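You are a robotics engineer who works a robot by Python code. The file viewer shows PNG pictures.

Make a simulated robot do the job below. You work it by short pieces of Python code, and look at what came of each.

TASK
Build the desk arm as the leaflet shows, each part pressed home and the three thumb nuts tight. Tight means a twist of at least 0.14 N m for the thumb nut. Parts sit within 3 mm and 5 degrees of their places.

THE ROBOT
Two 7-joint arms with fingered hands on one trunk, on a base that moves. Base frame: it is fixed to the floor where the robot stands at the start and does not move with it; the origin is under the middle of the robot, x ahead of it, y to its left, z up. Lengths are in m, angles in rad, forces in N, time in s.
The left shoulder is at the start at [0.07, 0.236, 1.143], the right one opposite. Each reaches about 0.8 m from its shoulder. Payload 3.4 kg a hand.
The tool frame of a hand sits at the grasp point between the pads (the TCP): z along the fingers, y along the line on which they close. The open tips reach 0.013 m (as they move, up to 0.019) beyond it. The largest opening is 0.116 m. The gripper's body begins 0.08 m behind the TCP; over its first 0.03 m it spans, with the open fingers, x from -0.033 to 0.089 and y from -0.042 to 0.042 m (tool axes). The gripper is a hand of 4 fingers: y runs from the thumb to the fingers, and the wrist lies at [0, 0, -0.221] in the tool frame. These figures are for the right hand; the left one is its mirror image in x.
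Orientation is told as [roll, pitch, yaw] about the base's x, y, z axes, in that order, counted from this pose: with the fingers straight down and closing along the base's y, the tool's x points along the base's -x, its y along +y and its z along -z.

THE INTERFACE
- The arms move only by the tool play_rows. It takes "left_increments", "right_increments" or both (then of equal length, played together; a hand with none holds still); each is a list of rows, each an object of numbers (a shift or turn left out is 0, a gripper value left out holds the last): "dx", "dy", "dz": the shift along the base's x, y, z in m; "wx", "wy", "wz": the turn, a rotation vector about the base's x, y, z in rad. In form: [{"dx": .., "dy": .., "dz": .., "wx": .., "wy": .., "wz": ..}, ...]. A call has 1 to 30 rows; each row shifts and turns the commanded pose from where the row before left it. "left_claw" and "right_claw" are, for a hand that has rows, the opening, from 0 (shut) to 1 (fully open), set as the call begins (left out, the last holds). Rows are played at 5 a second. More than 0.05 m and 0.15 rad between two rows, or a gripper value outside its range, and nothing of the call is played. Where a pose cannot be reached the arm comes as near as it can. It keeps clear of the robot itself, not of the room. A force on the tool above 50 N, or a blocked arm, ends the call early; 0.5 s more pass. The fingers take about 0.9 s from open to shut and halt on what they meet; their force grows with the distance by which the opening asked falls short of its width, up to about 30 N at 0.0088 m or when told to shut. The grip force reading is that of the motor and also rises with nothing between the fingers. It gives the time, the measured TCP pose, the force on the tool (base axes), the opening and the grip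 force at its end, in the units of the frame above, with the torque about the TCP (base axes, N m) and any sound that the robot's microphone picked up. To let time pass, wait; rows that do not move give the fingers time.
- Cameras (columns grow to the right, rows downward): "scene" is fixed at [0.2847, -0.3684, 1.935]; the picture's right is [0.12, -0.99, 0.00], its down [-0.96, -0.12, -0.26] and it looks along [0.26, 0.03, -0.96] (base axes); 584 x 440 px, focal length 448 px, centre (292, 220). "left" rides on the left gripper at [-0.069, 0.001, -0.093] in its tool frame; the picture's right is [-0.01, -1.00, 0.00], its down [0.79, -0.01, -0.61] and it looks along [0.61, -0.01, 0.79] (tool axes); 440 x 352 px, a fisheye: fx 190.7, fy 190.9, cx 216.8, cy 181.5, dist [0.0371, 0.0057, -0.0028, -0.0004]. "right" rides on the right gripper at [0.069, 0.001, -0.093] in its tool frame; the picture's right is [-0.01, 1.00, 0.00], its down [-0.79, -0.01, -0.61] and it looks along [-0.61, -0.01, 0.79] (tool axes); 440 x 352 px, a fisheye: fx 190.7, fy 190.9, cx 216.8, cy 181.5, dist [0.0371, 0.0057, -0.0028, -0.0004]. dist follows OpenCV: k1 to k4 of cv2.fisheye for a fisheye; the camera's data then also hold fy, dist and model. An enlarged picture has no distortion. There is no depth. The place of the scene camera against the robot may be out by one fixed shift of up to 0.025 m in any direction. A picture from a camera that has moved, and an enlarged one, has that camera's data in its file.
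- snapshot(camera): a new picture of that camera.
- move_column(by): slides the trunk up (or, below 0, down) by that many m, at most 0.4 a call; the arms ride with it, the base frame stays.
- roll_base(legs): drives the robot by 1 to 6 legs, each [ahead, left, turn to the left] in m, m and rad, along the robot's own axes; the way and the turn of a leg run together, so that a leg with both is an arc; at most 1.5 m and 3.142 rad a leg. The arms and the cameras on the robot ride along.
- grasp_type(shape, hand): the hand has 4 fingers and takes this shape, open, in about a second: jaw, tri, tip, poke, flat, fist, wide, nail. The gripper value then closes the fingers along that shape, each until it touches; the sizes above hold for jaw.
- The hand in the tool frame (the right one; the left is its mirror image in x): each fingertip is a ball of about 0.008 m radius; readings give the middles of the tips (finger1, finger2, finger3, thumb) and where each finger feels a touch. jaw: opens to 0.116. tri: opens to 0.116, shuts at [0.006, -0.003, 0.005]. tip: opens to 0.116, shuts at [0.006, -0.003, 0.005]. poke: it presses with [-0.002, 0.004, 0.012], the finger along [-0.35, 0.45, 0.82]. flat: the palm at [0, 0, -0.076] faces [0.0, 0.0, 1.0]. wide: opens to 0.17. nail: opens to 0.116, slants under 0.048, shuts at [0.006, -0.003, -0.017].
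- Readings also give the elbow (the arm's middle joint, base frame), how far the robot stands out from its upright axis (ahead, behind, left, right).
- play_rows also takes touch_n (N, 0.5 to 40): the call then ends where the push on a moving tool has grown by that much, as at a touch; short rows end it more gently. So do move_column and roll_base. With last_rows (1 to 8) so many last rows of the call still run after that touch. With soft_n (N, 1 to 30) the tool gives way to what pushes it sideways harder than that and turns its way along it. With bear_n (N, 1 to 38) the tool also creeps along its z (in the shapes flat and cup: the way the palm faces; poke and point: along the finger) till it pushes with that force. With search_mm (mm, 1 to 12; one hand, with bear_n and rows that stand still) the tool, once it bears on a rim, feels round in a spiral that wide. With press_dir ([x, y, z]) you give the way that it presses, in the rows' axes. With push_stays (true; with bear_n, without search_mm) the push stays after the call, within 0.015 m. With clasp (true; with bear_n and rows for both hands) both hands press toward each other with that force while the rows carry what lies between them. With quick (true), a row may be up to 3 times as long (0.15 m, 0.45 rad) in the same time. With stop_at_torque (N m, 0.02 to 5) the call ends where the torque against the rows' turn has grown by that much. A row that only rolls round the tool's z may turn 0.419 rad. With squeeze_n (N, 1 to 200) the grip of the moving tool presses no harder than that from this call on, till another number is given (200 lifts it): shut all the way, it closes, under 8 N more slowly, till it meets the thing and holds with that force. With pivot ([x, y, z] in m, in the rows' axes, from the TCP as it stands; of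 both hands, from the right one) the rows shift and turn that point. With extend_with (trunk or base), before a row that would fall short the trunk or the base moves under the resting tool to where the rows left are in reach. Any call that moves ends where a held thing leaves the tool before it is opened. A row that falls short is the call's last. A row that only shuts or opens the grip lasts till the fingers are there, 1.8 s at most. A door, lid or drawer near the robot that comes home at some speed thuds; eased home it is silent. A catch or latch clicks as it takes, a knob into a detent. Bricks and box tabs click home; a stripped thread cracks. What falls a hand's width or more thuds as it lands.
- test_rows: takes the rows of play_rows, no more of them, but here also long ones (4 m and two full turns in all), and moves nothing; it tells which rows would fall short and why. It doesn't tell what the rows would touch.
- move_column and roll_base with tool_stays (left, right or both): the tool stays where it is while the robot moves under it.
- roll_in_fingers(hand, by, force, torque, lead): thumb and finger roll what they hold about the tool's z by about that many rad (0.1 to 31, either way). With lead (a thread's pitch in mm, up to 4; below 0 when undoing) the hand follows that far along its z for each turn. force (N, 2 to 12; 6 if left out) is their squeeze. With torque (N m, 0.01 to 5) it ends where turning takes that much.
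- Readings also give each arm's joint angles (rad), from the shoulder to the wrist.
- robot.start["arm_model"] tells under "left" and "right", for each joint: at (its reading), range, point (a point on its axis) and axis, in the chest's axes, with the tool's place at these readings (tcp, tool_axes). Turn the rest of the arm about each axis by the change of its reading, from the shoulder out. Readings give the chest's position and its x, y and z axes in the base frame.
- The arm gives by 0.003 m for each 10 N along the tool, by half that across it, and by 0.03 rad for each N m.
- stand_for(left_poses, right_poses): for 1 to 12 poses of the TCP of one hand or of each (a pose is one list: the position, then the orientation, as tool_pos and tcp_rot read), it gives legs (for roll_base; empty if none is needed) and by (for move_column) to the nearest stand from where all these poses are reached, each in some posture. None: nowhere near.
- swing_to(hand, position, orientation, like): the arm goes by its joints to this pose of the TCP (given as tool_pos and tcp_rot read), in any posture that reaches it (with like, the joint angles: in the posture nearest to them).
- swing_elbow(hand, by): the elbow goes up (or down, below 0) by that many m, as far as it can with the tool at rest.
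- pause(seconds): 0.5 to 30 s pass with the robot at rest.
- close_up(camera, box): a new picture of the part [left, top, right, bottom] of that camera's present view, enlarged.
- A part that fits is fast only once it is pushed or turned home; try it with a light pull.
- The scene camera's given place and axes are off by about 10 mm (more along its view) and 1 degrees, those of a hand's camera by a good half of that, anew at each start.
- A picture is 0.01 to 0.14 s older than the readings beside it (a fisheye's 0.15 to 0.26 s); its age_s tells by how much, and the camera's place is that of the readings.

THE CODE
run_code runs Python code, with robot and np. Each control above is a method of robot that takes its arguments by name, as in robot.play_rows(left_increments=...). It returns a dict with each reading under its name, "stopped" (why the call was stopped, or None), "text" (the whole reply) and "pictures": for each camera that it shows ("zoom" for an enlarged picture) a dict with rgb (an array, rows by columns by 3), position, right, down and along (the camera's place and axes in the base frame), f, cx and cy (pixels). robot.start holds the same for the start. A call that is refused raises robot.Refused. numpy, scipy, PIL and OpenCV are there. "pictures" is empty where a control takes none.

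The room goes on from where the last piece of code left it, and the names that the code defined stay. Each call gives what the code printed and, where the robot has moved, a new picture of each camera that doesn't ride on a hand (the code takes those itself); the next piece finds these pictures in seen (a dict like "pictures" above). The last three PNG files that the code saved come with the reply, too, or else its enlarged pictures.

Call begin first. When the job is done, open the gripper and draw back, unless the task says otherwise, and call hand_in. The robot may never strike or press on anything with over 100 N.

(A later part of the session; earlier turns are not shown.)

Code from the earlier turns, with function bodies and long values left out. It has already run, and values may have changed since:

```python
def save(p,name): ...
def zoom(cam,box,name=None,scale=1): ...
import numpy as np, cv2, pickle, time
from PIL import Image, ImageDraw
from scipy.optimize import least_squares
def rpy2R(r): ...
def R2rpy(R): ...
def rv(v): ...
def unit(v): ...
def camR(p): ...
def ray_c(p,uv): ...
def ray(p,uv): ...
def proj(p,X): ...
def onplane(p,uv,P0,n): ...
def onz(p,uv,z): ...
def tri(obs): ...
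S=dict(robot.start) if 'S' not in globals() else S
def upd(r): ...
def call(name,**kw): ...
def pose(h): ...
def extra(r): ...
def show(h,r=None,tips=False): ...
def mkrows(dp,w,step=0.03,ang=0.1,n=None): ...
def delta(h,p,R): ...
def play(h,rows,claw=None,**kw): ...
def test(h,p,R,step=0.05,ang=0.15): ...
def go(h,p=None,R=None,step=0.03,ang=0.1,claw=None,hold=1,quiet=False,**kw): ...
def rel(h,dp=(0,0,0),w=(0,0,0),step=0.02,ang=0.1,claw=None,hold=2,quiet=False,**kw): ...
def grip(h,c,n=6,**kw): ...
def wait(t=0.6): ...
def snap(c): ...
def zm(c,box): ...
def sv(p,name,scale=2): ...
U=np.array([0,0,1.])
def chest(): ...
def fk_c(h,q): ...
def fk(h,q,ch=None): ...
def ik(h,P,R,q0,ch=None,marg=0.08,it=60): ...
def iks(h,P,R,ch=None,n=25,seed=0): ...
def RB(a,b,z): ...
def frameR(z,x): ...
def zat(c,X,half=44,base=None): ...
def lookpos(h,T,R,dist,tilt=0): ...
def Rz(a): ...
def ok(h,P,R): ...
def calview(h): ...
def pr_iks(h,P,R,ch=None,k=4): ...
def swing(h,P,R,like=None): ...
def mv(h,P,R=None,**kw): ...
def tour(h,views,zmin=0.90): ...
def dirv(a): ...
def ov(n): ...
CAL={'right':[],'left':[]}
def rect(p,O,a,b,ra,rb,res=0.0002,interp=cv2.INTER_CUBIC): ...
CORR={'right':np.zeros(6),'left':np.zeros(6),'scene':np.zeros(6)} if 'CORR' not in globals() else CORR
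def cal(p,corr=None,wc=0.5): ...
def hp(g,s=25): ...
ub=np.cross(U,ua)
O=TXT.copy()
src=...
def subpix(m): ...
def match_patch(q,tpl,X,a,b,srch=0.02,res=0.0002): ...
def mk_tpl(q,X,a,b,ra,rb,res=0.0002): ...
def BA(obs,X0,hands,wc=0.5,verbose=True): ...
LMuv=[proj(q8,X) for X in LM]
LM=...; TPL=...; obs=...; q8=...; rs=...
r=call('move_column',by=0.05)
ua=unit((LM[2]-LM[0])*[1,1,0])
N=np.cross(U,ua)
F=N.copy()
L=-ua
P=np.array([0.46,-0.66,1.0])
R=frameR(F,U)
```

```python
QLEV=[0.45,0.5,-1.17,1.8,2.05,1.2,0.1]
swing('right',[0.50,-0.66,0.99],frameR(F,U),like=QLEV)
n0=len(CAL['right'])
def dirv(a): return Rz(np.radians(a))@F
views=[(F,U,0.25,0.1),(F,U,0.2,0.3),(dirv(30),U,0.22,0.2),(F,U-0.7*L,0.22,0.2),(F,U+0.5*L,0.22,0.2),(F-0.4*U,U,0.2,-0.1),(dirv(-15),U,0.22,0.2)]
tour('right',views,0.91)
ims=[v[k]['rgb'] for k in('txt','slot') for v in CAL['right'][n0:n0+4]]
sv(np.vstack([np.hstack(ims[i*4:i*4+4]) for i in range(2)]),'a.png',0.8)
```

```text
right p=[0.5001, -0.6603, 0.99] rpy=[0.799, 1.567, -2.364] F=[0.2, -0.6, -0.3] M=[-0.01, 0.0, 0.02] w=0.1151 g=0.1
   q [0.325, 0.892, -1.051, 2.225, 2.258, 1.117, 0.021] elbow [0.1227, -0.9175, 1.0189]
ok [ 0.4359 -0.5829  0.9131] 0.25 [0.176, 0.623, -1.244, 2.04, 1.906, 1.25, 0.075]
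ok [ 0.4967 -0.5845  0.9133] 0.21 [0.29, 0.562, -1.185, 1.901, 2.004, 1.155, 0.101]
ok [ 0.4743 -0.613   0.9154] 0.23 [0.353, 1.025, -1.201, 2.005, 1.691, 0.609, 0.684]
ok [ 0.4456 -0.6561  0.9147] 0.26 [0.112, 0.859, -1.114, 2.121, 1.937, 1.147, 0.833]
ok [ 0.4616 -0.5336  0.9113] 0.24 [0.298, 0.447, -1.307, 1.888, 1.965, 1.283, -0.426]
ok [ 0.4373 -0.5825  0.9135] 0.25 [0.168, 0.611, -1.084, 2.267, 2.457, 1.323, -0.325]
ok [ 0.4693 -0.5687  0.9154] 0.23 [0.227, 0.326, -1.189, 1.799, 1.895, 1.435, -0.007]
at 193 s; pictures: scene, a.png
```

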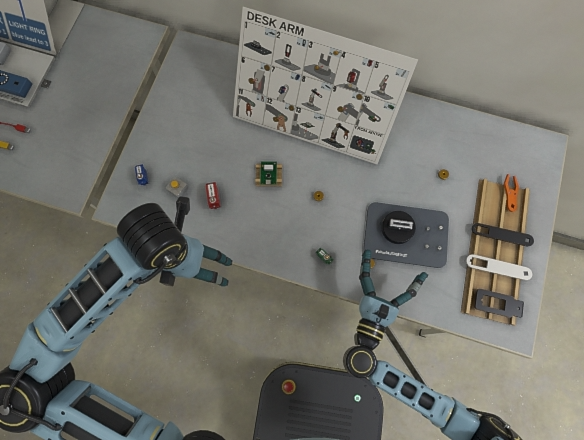

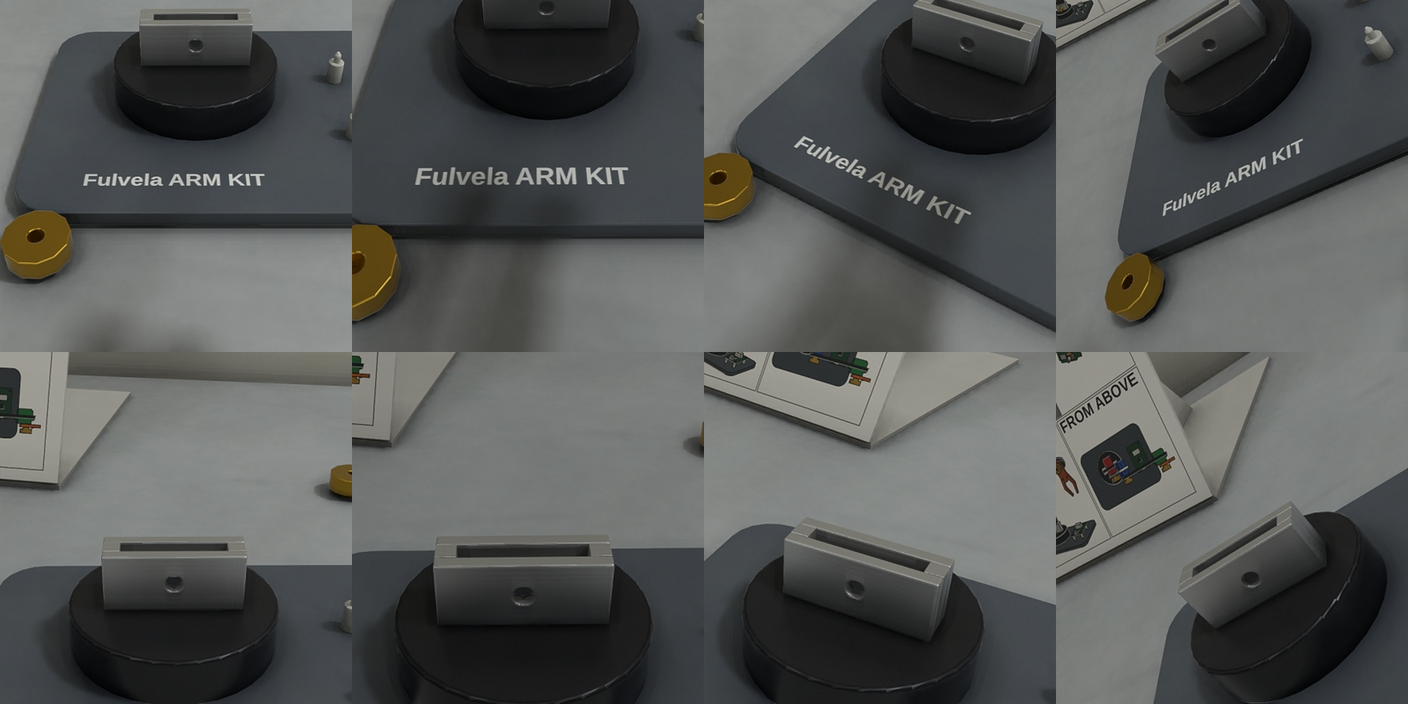

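```python
def textobs(p,srch=0.008):
    q=cal(p); o=[]
    for j in range(3):
        uv,s=match_patch(q,TPL[j],LM[j],ua,N,srch)
        if s>0.75: o.append((p,j,uv))
    return o
q8=cal(CAL['right'][8]['txt']); TPL=[mk_tpl(q8,onz(q8,uv,0.8111),ua,N,0.014,0.007) for uv in LMuv]
obsR=[o for v in CAL['right'] for o in textobs(v['txt'],0.012)]
for p,j,uv in obsR[45:]:
    if j==1: print((onz(cal(p),uv,LM[j][2])-LM[j])*1000)
X,K,rs=BA(obsR,LM,['right']); print(X); print(rs[1::3].round(2).T)
```

```text
[-0.1291 -0.6706  0.    ]
[-1.1895  0.177   0.    ]
[-0.6059 -0.4944  0.    ]
[-1.2265 -1.1758  0.    ]
[0.4698 0.6511 0.    ]
[0.2563 0.0397 0.    ]
[-1.3616  0.5782  0.    ]
rms mm 0.4423843286498646 {'right': array([-0.03,  1.41,  6.3 ,  1.56,  3.76, -2.82])} sd [0.43 0.55 0.34 2.19 2.02 1.45]
[[ 0.526  -0.5551  0.8107]
 [ 0.5253 -0.5847  0.8107]
 [ 0.5246 -0.6143  0.8107]]
[[-0.65  0.02 -0.49  0.33  0.6   0.43  0.26 -0.47  0.34 -0.35  0.12 -0.42  0.31  0.21  0.11 -0.61  0.12 -0.08 -0.67  0.47  0.1   0.19]
 [-0.97  0.33 -0.03 -0.07 -0.39  0.23  1.18 -0.15 -0.52  0.08  0.06 -0.23 -0.02 -0.06  0.33  0.37 -0.54 -0.13 -0.09  0.98  0.53 -0.67]]
at 193 s; pictures: none, as the robot has not moved
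```

```python
CORR.update(K); LM=X; TXT=LM[1].copy()
src=r'''
def gridim(im,ra,rb,res,step=0.01,lab=True):
    I=Image.fromarray(np.asarray(im).astype(np.uint8)); d=ImageDraw.Draw(I,'RGBA')
    for k in range(int(np.ceil(ra[0]/step)),int(np.floor(ra[1]/step))+1):
        x=(k*step-ra[0])/res; d.line([(x,0),(x,I.height)],fill=(255,255,0,110 if k==0 else 50))
        if lab: d.text((x+2,2),'%g'%round(k*step*1000,1),fill=(255,255,0,255))
    for k in range(int(np.ceil(rb[0]/step)),int(np.floor(rb[1]/step))+1):
        y=(rb[1]-k*step)/res; d.line([(0,y),(I.width,y)],fill=(255,255,0,110 if k==0 else 50))
        if lab: d.text((2,y+1),'%g'%round(k*step*1000,1),fill=(255,255,0,255))
    return np.array(I)
def C_(p): return p if p.get('cam') is None else cal(p)
def rg(p,O,a,b,ra,rb,res=0.0001,step=0.01,gain=1):
    return gridim(np.clip(rect(C_(p),O,a,b,ra,rb,res).astype(float)*gain,0,255),ra,rb,res,step)
def tile(ims,nc):
    h=max(i.shape[0] for i in ims); w=max(i.shape[1] for i in ims); nr=-(-len(ims)//nc)
    o=np.zeros((nr*h,nc*w,3),np.uint8)
    for k,i in enumerate(ims): o[k//nc*h:k//nc*h+i.shape[0],k%nc*w:k%nc*w+i.shape[1]]=i
    return o
def poly(P,closed=True):
    P=np.array(P,float); Q=np.roll(P,-1,0)
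    s=np.stack([P,Q],1); return s if closed else s[:-1]
def circ(c,r,z=0,n=24,a0=0,a1=360):
    t=np.radians(np.linspace(a0,a1,n+1)); return poly(np.c_[c[0]+r*np.cos(t),c[1]+r*np.sin(t),z+0*t],False)
def rectg(x0,x1,y0,y1,z=0): return poly([[x0,y0,z],[x1,y0,z],[x1,y1,z],[x0,y1,z]])
def xf(segs,p,R): return np.array(segs)@np.array(R).T+p
def draw(p,segs=None,pts=None,scale=2,gain=1,col=(255,0,255),crop=None):
    q=C_(p); I=Image.fromarray(np.clip(np.asarray(p['rgb']).astype(float)*gain,0,255).astype(np.uint8))
    I=I.resize((int(I.width*scale),int(I.height*scale)),Image.LANCZOS); d=ImageDraw.Draw(I)
    if segs is not None:
        for s in segs:
            t=np.linspace(0,1,5)[:,None]; uv=(proj(q,s[0]*(1-t)+s[1]*t)+0.5)*scale-0.5
            d.line([tuple(a) for a in uv],fill=col)
    if pts is not None:
        for X in pts:
            u,v=(proj(q,X)+0.5)*scale-0.5; d.line([(u-5,v),(u+5,v)],fill=(0,255,255)); d.line([(u,v-5),(u,v+5)],fill=(0,255,255))
    return np.array(I)
def px(u,v,scale=2): return ((u+0.5)/scale-0.5,(v+0.5)/scale-0.5)
def fingermask(p):
    a=np.asarray(p['rgb']).astype(float); a=cv2.GaussianBlur(a,(0,0),1.5)
    m=(a[...,1]>a[...,0]*1.35)&(a[...,2]>a[...,0]*1.35)&(np.abs(a[...,1]-a[...,2])<0.22*a[...,1])
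    return cv2.dilate(m.astype(np.uint8),np.ones((9,9),np.uint8))>0
def efit(fn,x0,views,srch=(10,6,3,2),ds=0.001,prior=None,thr=2.0,mask=True,verbose=True,xs=1e-3,sel=None):
    """fit parameters of a wire model fn(x)->segments to edges in the views; prior=sd per parameter"""
    x=np.array(x0,float); x00=x.copy(); Q=[C_(p) for p in views]
    G=[cv2.GaussianBlur(np.asarray(p['rgb']).astype(np.float32),(0,0),0.8) for p in views]
    M=[(fingermask(p) if mask else np.zeros(p['rgb'].shape[:2],bool))|p.get('mask',False) for p in views]
    s0=fn(x); idx=[];tt=[]
    for i,s in enumerate(s0):
        n=max(1,int(np.linalg.norm(s[1]-s[0])/ds)); idx+=[i]*n; tt+=list((np.arange(n)+0.5)/n*(0.9 if n>2 else 1)+(0.05 if n>2 else 0))
    idx=np.array(idx); tt=np.array(tt)[:,None]
    def pts(x):
        s=fn(x); return s[idx,0]*(1-tt)+s[idx,1]*tt, s[idx,1]-s[idx,0]
    for w in srch:
        X,T=pts(x); T=T/np.linalg.norm(T,axis=1)[:,None]; ob=[]
        for vi,(q,g,m) in enumerate(zip(Q,G,M)):
            uv=proj(q,X); t=proj(q,X+T*1e-4)-uv; t/=np.linalg.norm(t,axis=1)[:,None]+1e-12; nn=np.c_[-t[:,1],t[:,0]]
            k=np.arange(-w-1,w+1.01,0.5); pr=0
            for o in(-1.5,0,1.5):
                Sx=(uv[:,None]+k[None,:,None]*nn[:,None]+o*t[:,None]).astype(np.float32)
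                pr=pr+cv2.remap(g,Sx[...,0],Sx[...,1],cv2.INTER_LINEAR,borderMode=cv2.BORDER_REPLICATE)/3
            gr=np.linalg.norm(pr[:,2:]-pr[:,:-2],axis=2); kk=k[1:-1]
            j=np.argmax(gr*np.exp(-0.5*(kk/(1.2*w))**2),1); r=np.arange(len(j)); jc=np.clip(j,1,len(kk)-2)
            a,b,c=gr[r,jc-1],gr[r,jc],gr[r,jc+1]; den=a-2*b+c
            off=kk[jc]+0.5*np.clip(0.5*(a-c)/np.where(den<-1e-6,den,-1e9),-1,1); E=uv+off[:,None]*nn
            H,W=m.shape; ins=(E[:,0]>2)&(E[:,0]<W-3)&(E[:,1]>2)&(E[:,1]<H-3)
            good=ins&(b>thr)&(j==jc)&~m[np.clip(E[:,1],0,H-1).astype(int),np.clip(E[:,0],0,W-1).astype(int)]
            if sel is not None and sel[vi] is not None: good&=np.isin(idx,sel[vi])
            ob.append((good,E[good],nn[good]))
        def res(x):
            X,_=pts(x); o=[((proj(q,X[g])-E)*nn).sum(1) for q,(g,E,nn) in zip(Q,ob) if g.any()]
            if prior is not None: o.append(3*(x-x00)/np.array(prior))
            return np.concatenate(o)
        s=least_squares(res,x,loss='cauchy',f_scale=max(0.7,w/4),x_scale=xs); x=s.x
    if verbose:
        n=sum(g.sum() for g,_,_ in ob); print('efit n=%d/%d med|r|=%.2fpx inl=%.2f'%(n,len(idx)*len(views),np.median(np.abs(s.fun[:n])),np.mean(np.abs(s.fun[:n])<1)))
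    return x
def fitpose(model,p0,Rm,views,sd=(0.01,0.2),**kw):
    sd=np.r_[np.ones(3)*sd[0],np.ones(3)*sd[1]]
    f=lambda x: xf(model,p0+Rm@x[:3],Rm@rv(x[3:]))
    x=efit(f,np.zeros(6),views,prior=sd,xs=np.r_[[1e-3]*3,[2e-2]*3],**kw)
    return p0+Rm@x[:3],Rm@rv(x[3:])
'''
open('/workdir/tools8.py','w').write(src); exec(src)
O=np.array([0.595,-0.596,0.857])
ims=[rg(CAL['right'][i]['slot'],O,ua,N,(-.04,.04),(-.025,.025),0.00016) for i in (0,2,5,7,8,10,12,15,16)]
sv(tile(ims,3),'a.png',1)
```

```text
at 193 s; pictures: a.png
```

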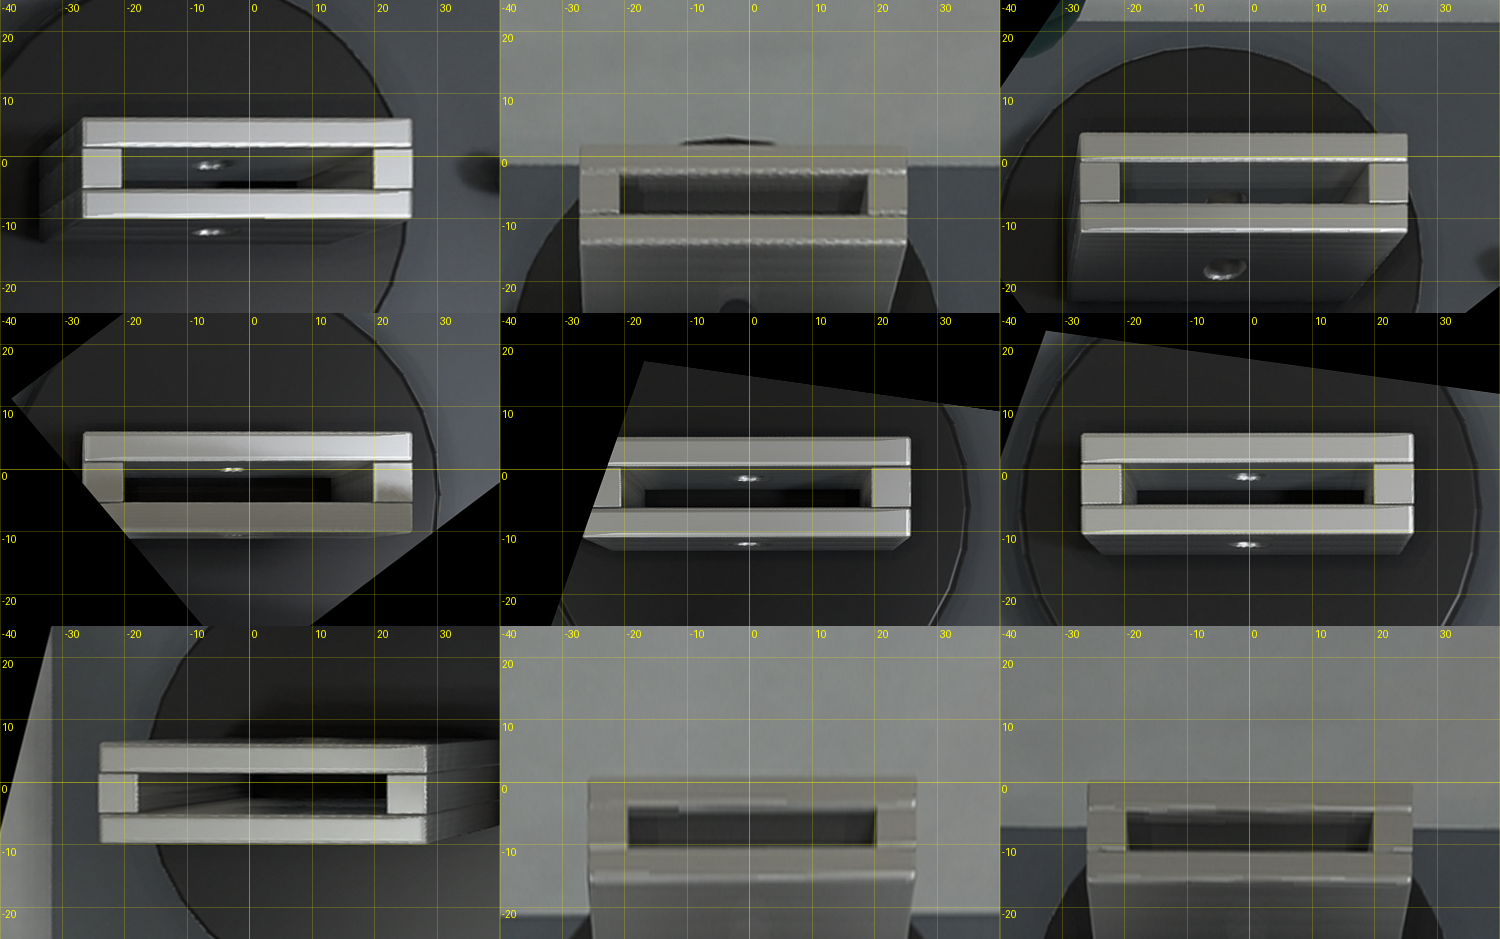

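```python
RA=np.array([ua,N,U]).T
def sock(x):
    m=np.concatenate([rectg(-x[4],x[4],-x[5],x[5]),rectg(-x[6],x[6],-x[7],x[7])])
    return xf(m,O+RA@x[:3],RA@Rz(x[3]))
V=[v['slot'] for v in CAL['right']]
x=efit(sock,[-0.0005,-0.002,-0.003,0,0.0265,0.008,0.0203,0.0033],V,srch=(8,5,4,3))
print(x*1000)
SO=O+RA@x[:3]; RA=RA@Rz(x[3]); print(SO,RA)
ims=[rg(CAL['right'][i]['slot'],SO-x[5]*RA[:,1],RA[:,0],U,(-.035,.035),(-.032,.008),0.00014,gain=1.5) for i in (2,4,15,16,17,18)]
sv(tile(ims,3),'a.png',1)
sv(tile([draw(V[i],sock(x) if 0 else xf(np.concatenate([rectg(-x[4],x[4],-x[5],x[5]),rectg(-x[6],x[6],-x[7],x[7])]),SO,RA),scale=1) for i in (0,2,5,12,15,17)],3),'b.png',1)
xs_=x
```

```text
efit n=4582/5016 med|r|=1.26px inl=0.44
[-0.1597 -1.8363 -3.2054 -0.0131 26.9597  8.4216 20.447   3.1711]
[ 0.5932 -0.5958  0.8538] [[-0.0232  0.9997  0.    ]
 [-0.9997 -0.0232  0.    ]
 [ 0.      0.      1.    ]]
at 193 s; pictures: a.png, b.png
```

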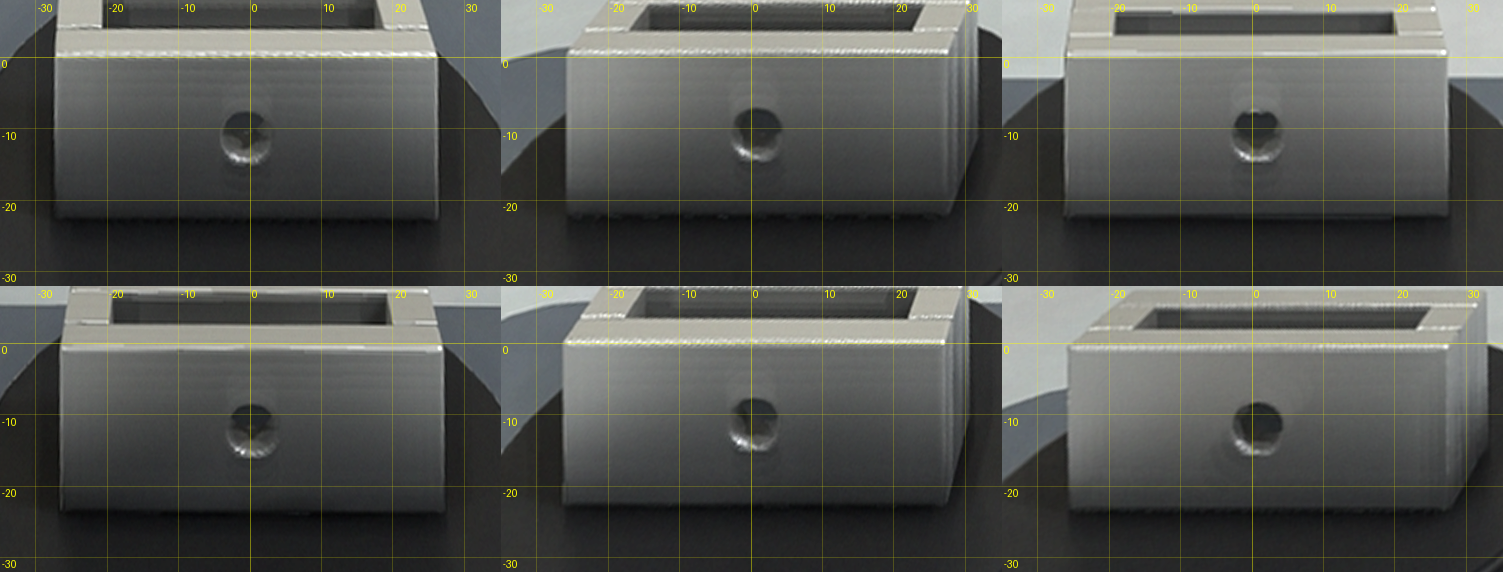

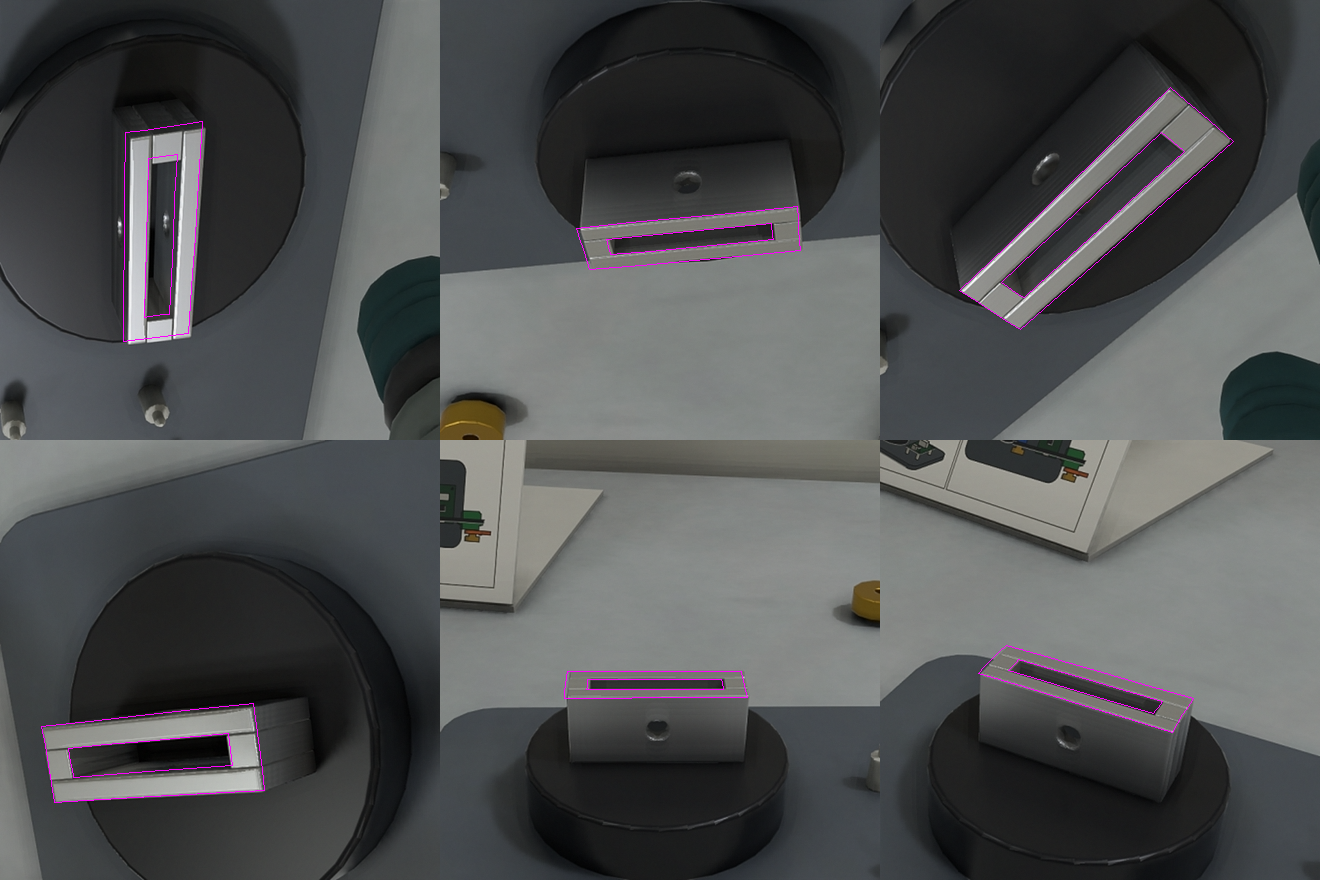

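```python
mv('right',[0.50,-0.68,0.99],frameR(F,U))
QDN=[1.2,0.9,-1.3,1.8,1.4,-1.6,0.8]
swing('right',[0.43,-0.80,0.97],frameR(-U,L),like=QDN)
TG=dict(frame=np.array([0.43,-0.850,0.828]),white=np.array([0.52,-0.850,0.828]),black=np.array([0.603,-0.860,0.828]),orange=np.array([0.718,-0.88,0.82]))
SV={k:[] for k in TG}
def survey(h,P,R,targets,store):
    t=test(h,P,R)['text']
    if not t.startswith('every row'): print('skip',P,t[:150]); return
    go(h,P,R,quiet=True); wait(0.6); b=snap(h)
    for k,(X,rad) in targets.items():
        d=np.linalg.norm(X-b['position']); store.setdefault(k,[]).append(zat(h,X,float(np.clip(rad/d*200,37,120)),b))
    print('ok',np.array(P),S[h+'_joint angles'])
T2={k:(TG[k],0.085) for k in('frame','white','black')}
for P,R in [([0.43,-0.86,0.93],frameR(-U,L)),([0.47,-0.92,0.92],frameR(-U,L)),([0.52,-0.88,0.93],frameR(-U,L)),([0.50,-0.85,0.93],frameR(-U,-F)),([0.42,-0.85,0.92],frameR(-U,-F)),([0.42,-0.85,0.93],frameR(-U,dirv(220))),([0.5,-0.86,0.93],frameR(-U+0.3*F,dirv(130)))]:
    survey('right',np.array(P),R,T2,SV)
sv(tile([p['rgb'] for k in('frame','white') for p in SV[k]],5),'a.png',0.7)
```

```text
right p=[0.5005, -0.6798, 0.9913] rpy=[-0.567, 1.565, 2.553] F=[0.1, -0.9, 0.6] M=[0.03, -0.01, 0.01] w=0.1151 g=0.1
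   right joints allow a turn about the tool's z of: [4.363, -3.316]
   err [-0.5 -0.2 -1.3] [-0.1846 -0.2761 -0.0939]
right p=[0.43, -0.7994, 0.9703] rpy=[0.002, 0.002, -1.595] F=[0.9, 0.1, -0.1] M=[-0.02, 0.02, 0.01] w=0.1151 g=0.0
   q [1.22, 1.178, -1.178, 1.911, 1.47, -1.676, 0.688] elbow [0.1743, -0.9638, 1.1595]
ok [ 0.43 -0.86  0.93] [1.129, 1.272, -1.197, 1.81, 1.436, -1.553, 0.503]
ok [ 0.47 -0.92  0.92] [1.141, 1.19, -1.182, 1.501, 1.415, -1.546, 0.271]
ok [ 0.52 -0.88  0.93] [1.215, 0.97, -1.182, 1.332, 1.349, -1.607, 0.307]
ok [ 0.5  -0.85  0.93] [1.237, 1.021, -1.237, 1.492, 1.388, -1.6, -1.147]
ok [ 0.42 -0.85  0.92] [1.121, 1.29, -1.22, 1.868, 1.431, -1.527, -1.026]
ok [ 0.42 -0.85  0.93] [1.147, 1.297, -1.227, 1.876, 1.445, -1.543, -1.721]
ok [ 0.5  -0.86  0.93] [1.124, 1.243, -1.208, 1.778, 1.274, -1.281, -0.145]
at 217 s; pictures: scene, a.png
```

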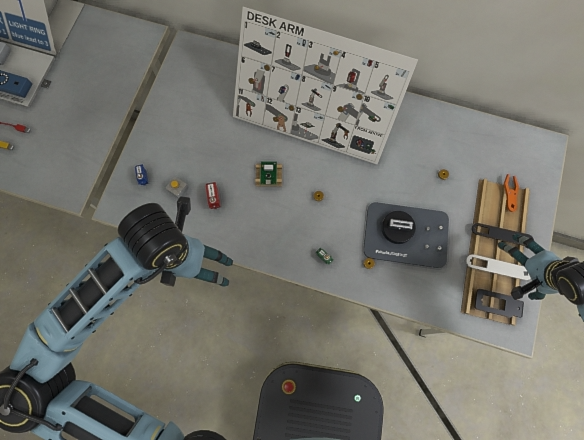

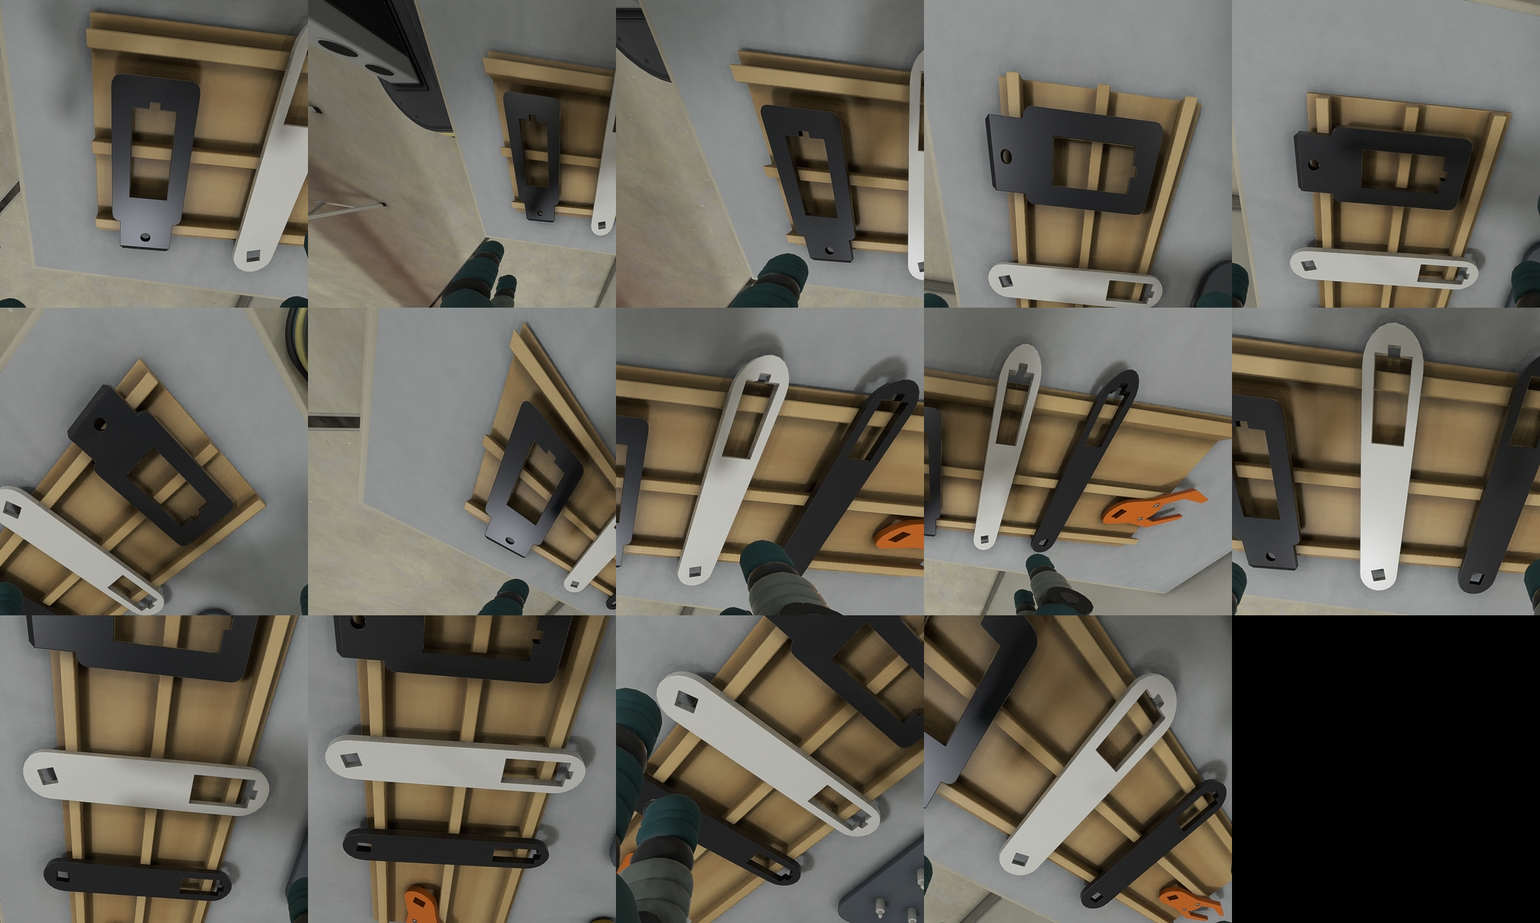

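```python
ex=np.array([0,1,0.]); ey=np.array([-1,0,0.])
O=np.array([0.43,-0.85,0.829])
sv(tile([rg(SV['frame'][i],O,-ex,-ey,(-.07,.08),(-.045,.045),0.0002,gain=1.6) for i in (0,3,4,5)],2),'a.png',1)
O=np.array([0.52,-0.85,0.829])
sv(tile([rg(SV['white'][i],O,-ex,-ey,(-.09,.1),(-.035,.035),0.00025,gain=1.2) for i in (0,2,3,4,5,6)],2),'b.png',1)
```

```text
at 217 s; pictures: a.png, b.png
```

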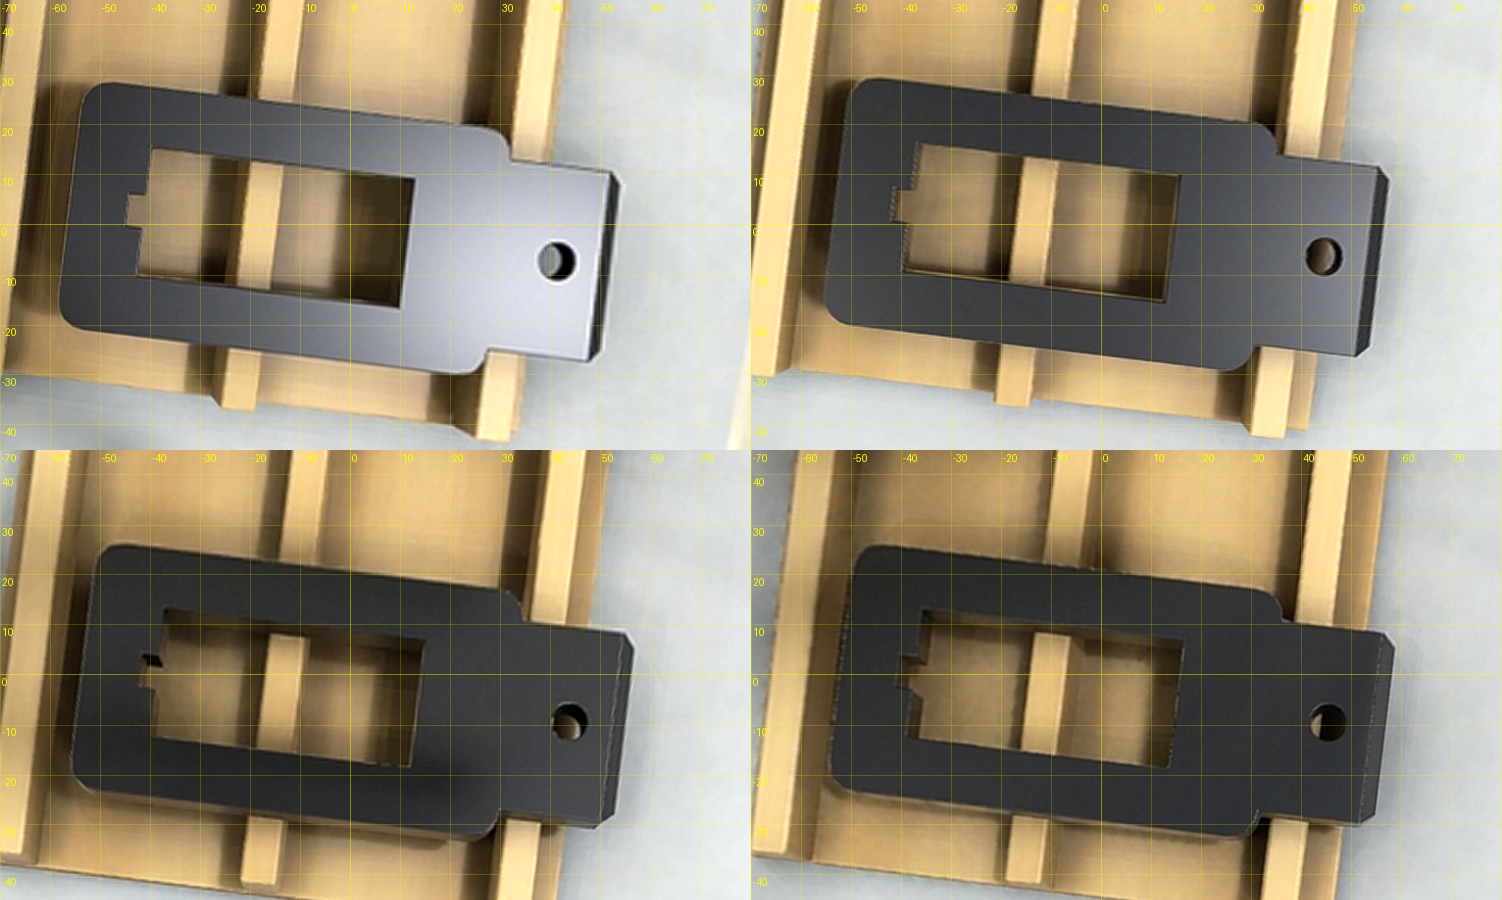

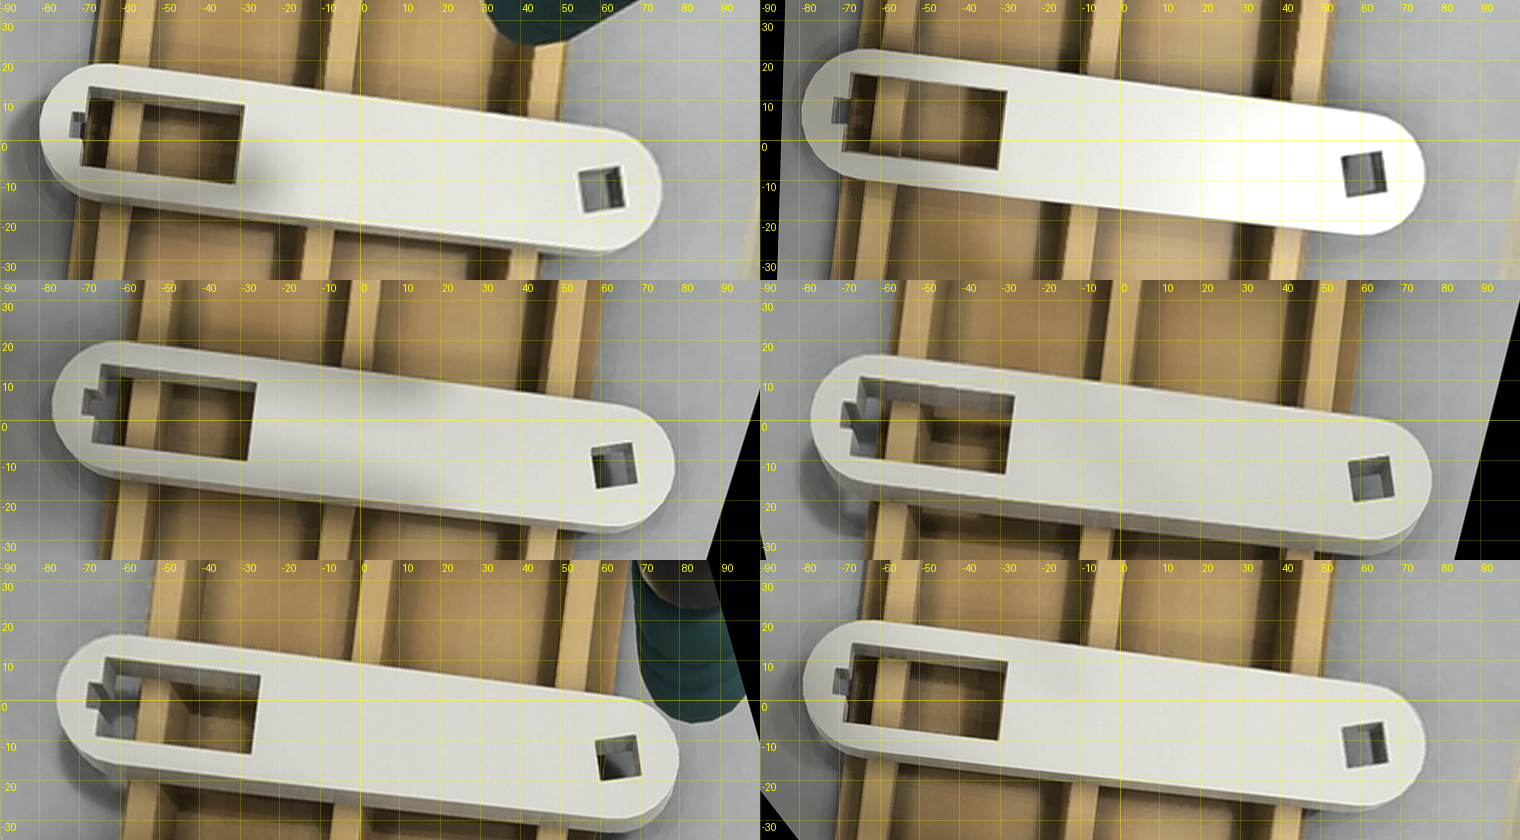

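```python
src=r'''
def arc(c,r,a0,a1,n=6):
    t=np.radians(np.linspace(a0,a1,n+1)); return np.c_[c[0]+r*np.cos(t),c[1]+r*np.sin(t)]
def prism(loops,th,z=0):
    """loops: outer CCW, holes CW (2D). returns segs (top then bottom)"""
    top=np.concatenate([poly(np.c_[np.array(l,float),np.full(len(l),z)]) for l in loops])
    return np.concatenate([top,top-[0,0,th]])
def prism_sel(segs,p,R,view,both=False):
    n=len(segs)//2; c=R.T@(C_(view)['position']-p); t=segs[:n,1]-segs[:n,0]; nn=np.c_[t[:,1],-t[:,0],0*t[:,0]]
    vis=((c-segs[:n].mean(1))*nn).sum(1)>0
    s=[i for i in range(n) if both or not vis[i]]+[n+i for i in range(n) if vis[i]]
    return s
def sq(c,h,a):
    return [np.array(c)+np.array([[np.cos(a),-np.sin(a)],[np.sin(a),np.cos(a)]])@np.array(v)*h for v in([1,1],[1,-1],[-1,-1],[-1,1])]
def window(x0,x1,h,nw=0.0031,nd=0.0035):
    return [[x0,h],[x1,h],[x1,nw],[x1+nd,nw],[x1+nd,-nw],[x1,-nw],[x1,-h],[x0,-h]]
def frame_model(d):
    w,xt,xs,tw,xe,x0,x1,wh,th=d; r=0.006
    outer=np.vstack([[[xe,-tw],[xs,-tw]],arc((xs+r,-w+r),r,180,270,3)[1:],arc((xt-r,-w+r),r,270,360,3),arc((xt-r,w-r),r,0,90,3),arc((xs+r,w-r),r,90,180,3)[:-1],[[xs,tw],[xe,tw]]])
    return prism([outer,window(x0,x1,wh),arc((0,0),0.0037,360,0,12)[:-1]],th)
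def link_model(d):
    w,xc,x0,x1,wh,sh,sa,th=d
    outer=np.vstack([arc((0,0),w,90,270,10),arc((xc,0),w,-90,90,10)])
    return prism([outer,window(x0,x1,wh),sq((0,0),sh,sa)],th)
def fit_flat(mf,d0,p0,yaw,views,both=False,**kw):
    d0=np.array(d0,float); sel=[prism_sel(mf(d0),p0,Rz(yaw),v,both) for v in views]
    x=efit(lambda x:xf(mf(x[4:]),x[:3],Rz(x[3])),np.r_[p0,yaw,d0],views,sel=sel,**kw)
    return x[:3],x[3],x[4:]
def drawp(v,m,p,R,both=True,**kw): return draw(v,xf(m[prism_sel(m,p,R,v,both)],p,R),**kw)
'''
open('/workdir/tools9.py','w').write(src); exec(src)
for zz in (0.820,0.822,0.824):
    # hole centres from the rectified pictures -> rays
    pass
O=np.array([0.43,-0.85,0.829]); pt=lambda O,a,b: O+np.array([b,-a,0])/1000
X,e=tri([(cal(SV['frame'][i]),proj(cal(SV['frame'][i]),pt(O,*ab))) for i,ab in((0,(41.3,-7.3)),(3,(44.6,-6.5)),(4,(43.9,-9.5)),(5,(45.5,-9.6)))]); print(X,e)
pF,yF,dF=fit_flat(frame_model,[.0255,.1015,.0125,.0197,-.009,.0305,.085,.013,.006],X,np.pi/2-0.112,[SV['frame'][i] for i in(0,2,3,4,5,6)],srch=(6,4,3,2))
print(pF,np.degrees(yF),dF*1000)
O=np.array([0.52,-0.85,0.829])
X,e=tri([(cal(SV['white'][i]),proj(cal(SV['white'][i]),pt(O,*ab))) for i,ab in((0,(60.4,-12.3)),(2,(61,-8.5)),(3,(63.5,-11.4)),(4,(62.8,-14.7)),(5,(64.5,-14.4)))]); print(X,e)
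pW,yW,dW=fit_flat(link_model,[.0158,.131,.095,.135,.0102,.0055,.26,.006],X,np.pi/2-0.125,[SV['white'][i] for i in(0,2,3,4,5,6)],both=True,srch=(6,4,3,2))
print(pW,np.degrees(yW),dW*1000,np.degrees(dW[6]))
sv(tile([drawp(SV['frame'][i],frame_model(dF),pF,Rz(yF),scale=1.2,gain=1.5) for i in(0,3,5)]+[drawp(SV['white'][i],link_model(dW),pW,Rz(yW),scale=1.2) for i in(2,3,6)],3),'a.png',1)
O=np.array([0.603,-0.86,pW[2]])
sv(tile([rg(SV['black'][i],O,-ex,-ey,(-.09,.1),(-.035,.035),0.00025,gain=1.5) for i in (2,3,4,6)],2),'b.png',1)
```

```text
[ 0.4228 -0.8958  0.8218] [0.0008 0.0007 0.0005 0.0003]
efit n=2806/5784 med|r|=0.67px inl=0.63
[ 0.4231 -0.8957  0.8222] 83.14883479539904 [ 25.7627 102.2727  11.8763  19.6575 -11.5487  31.509   86.6424  13.3125   5.087 ]
[ 0.5111 -0.9154  0.8218] [0.0006 0.0004 0.0007 0.0003 0.0001]
efit n=4341/6072 med|r|=0.77px inl=0.62
[ 0.5115 -0.9151  0.8218] 83.2387878041179 [ 16.4018 130.6576  94.4259 135.3905  10.4651   5.4122 258.708    5.425 ] 14.82287576803384
at 217 s; pictures: a.png, b.png
```

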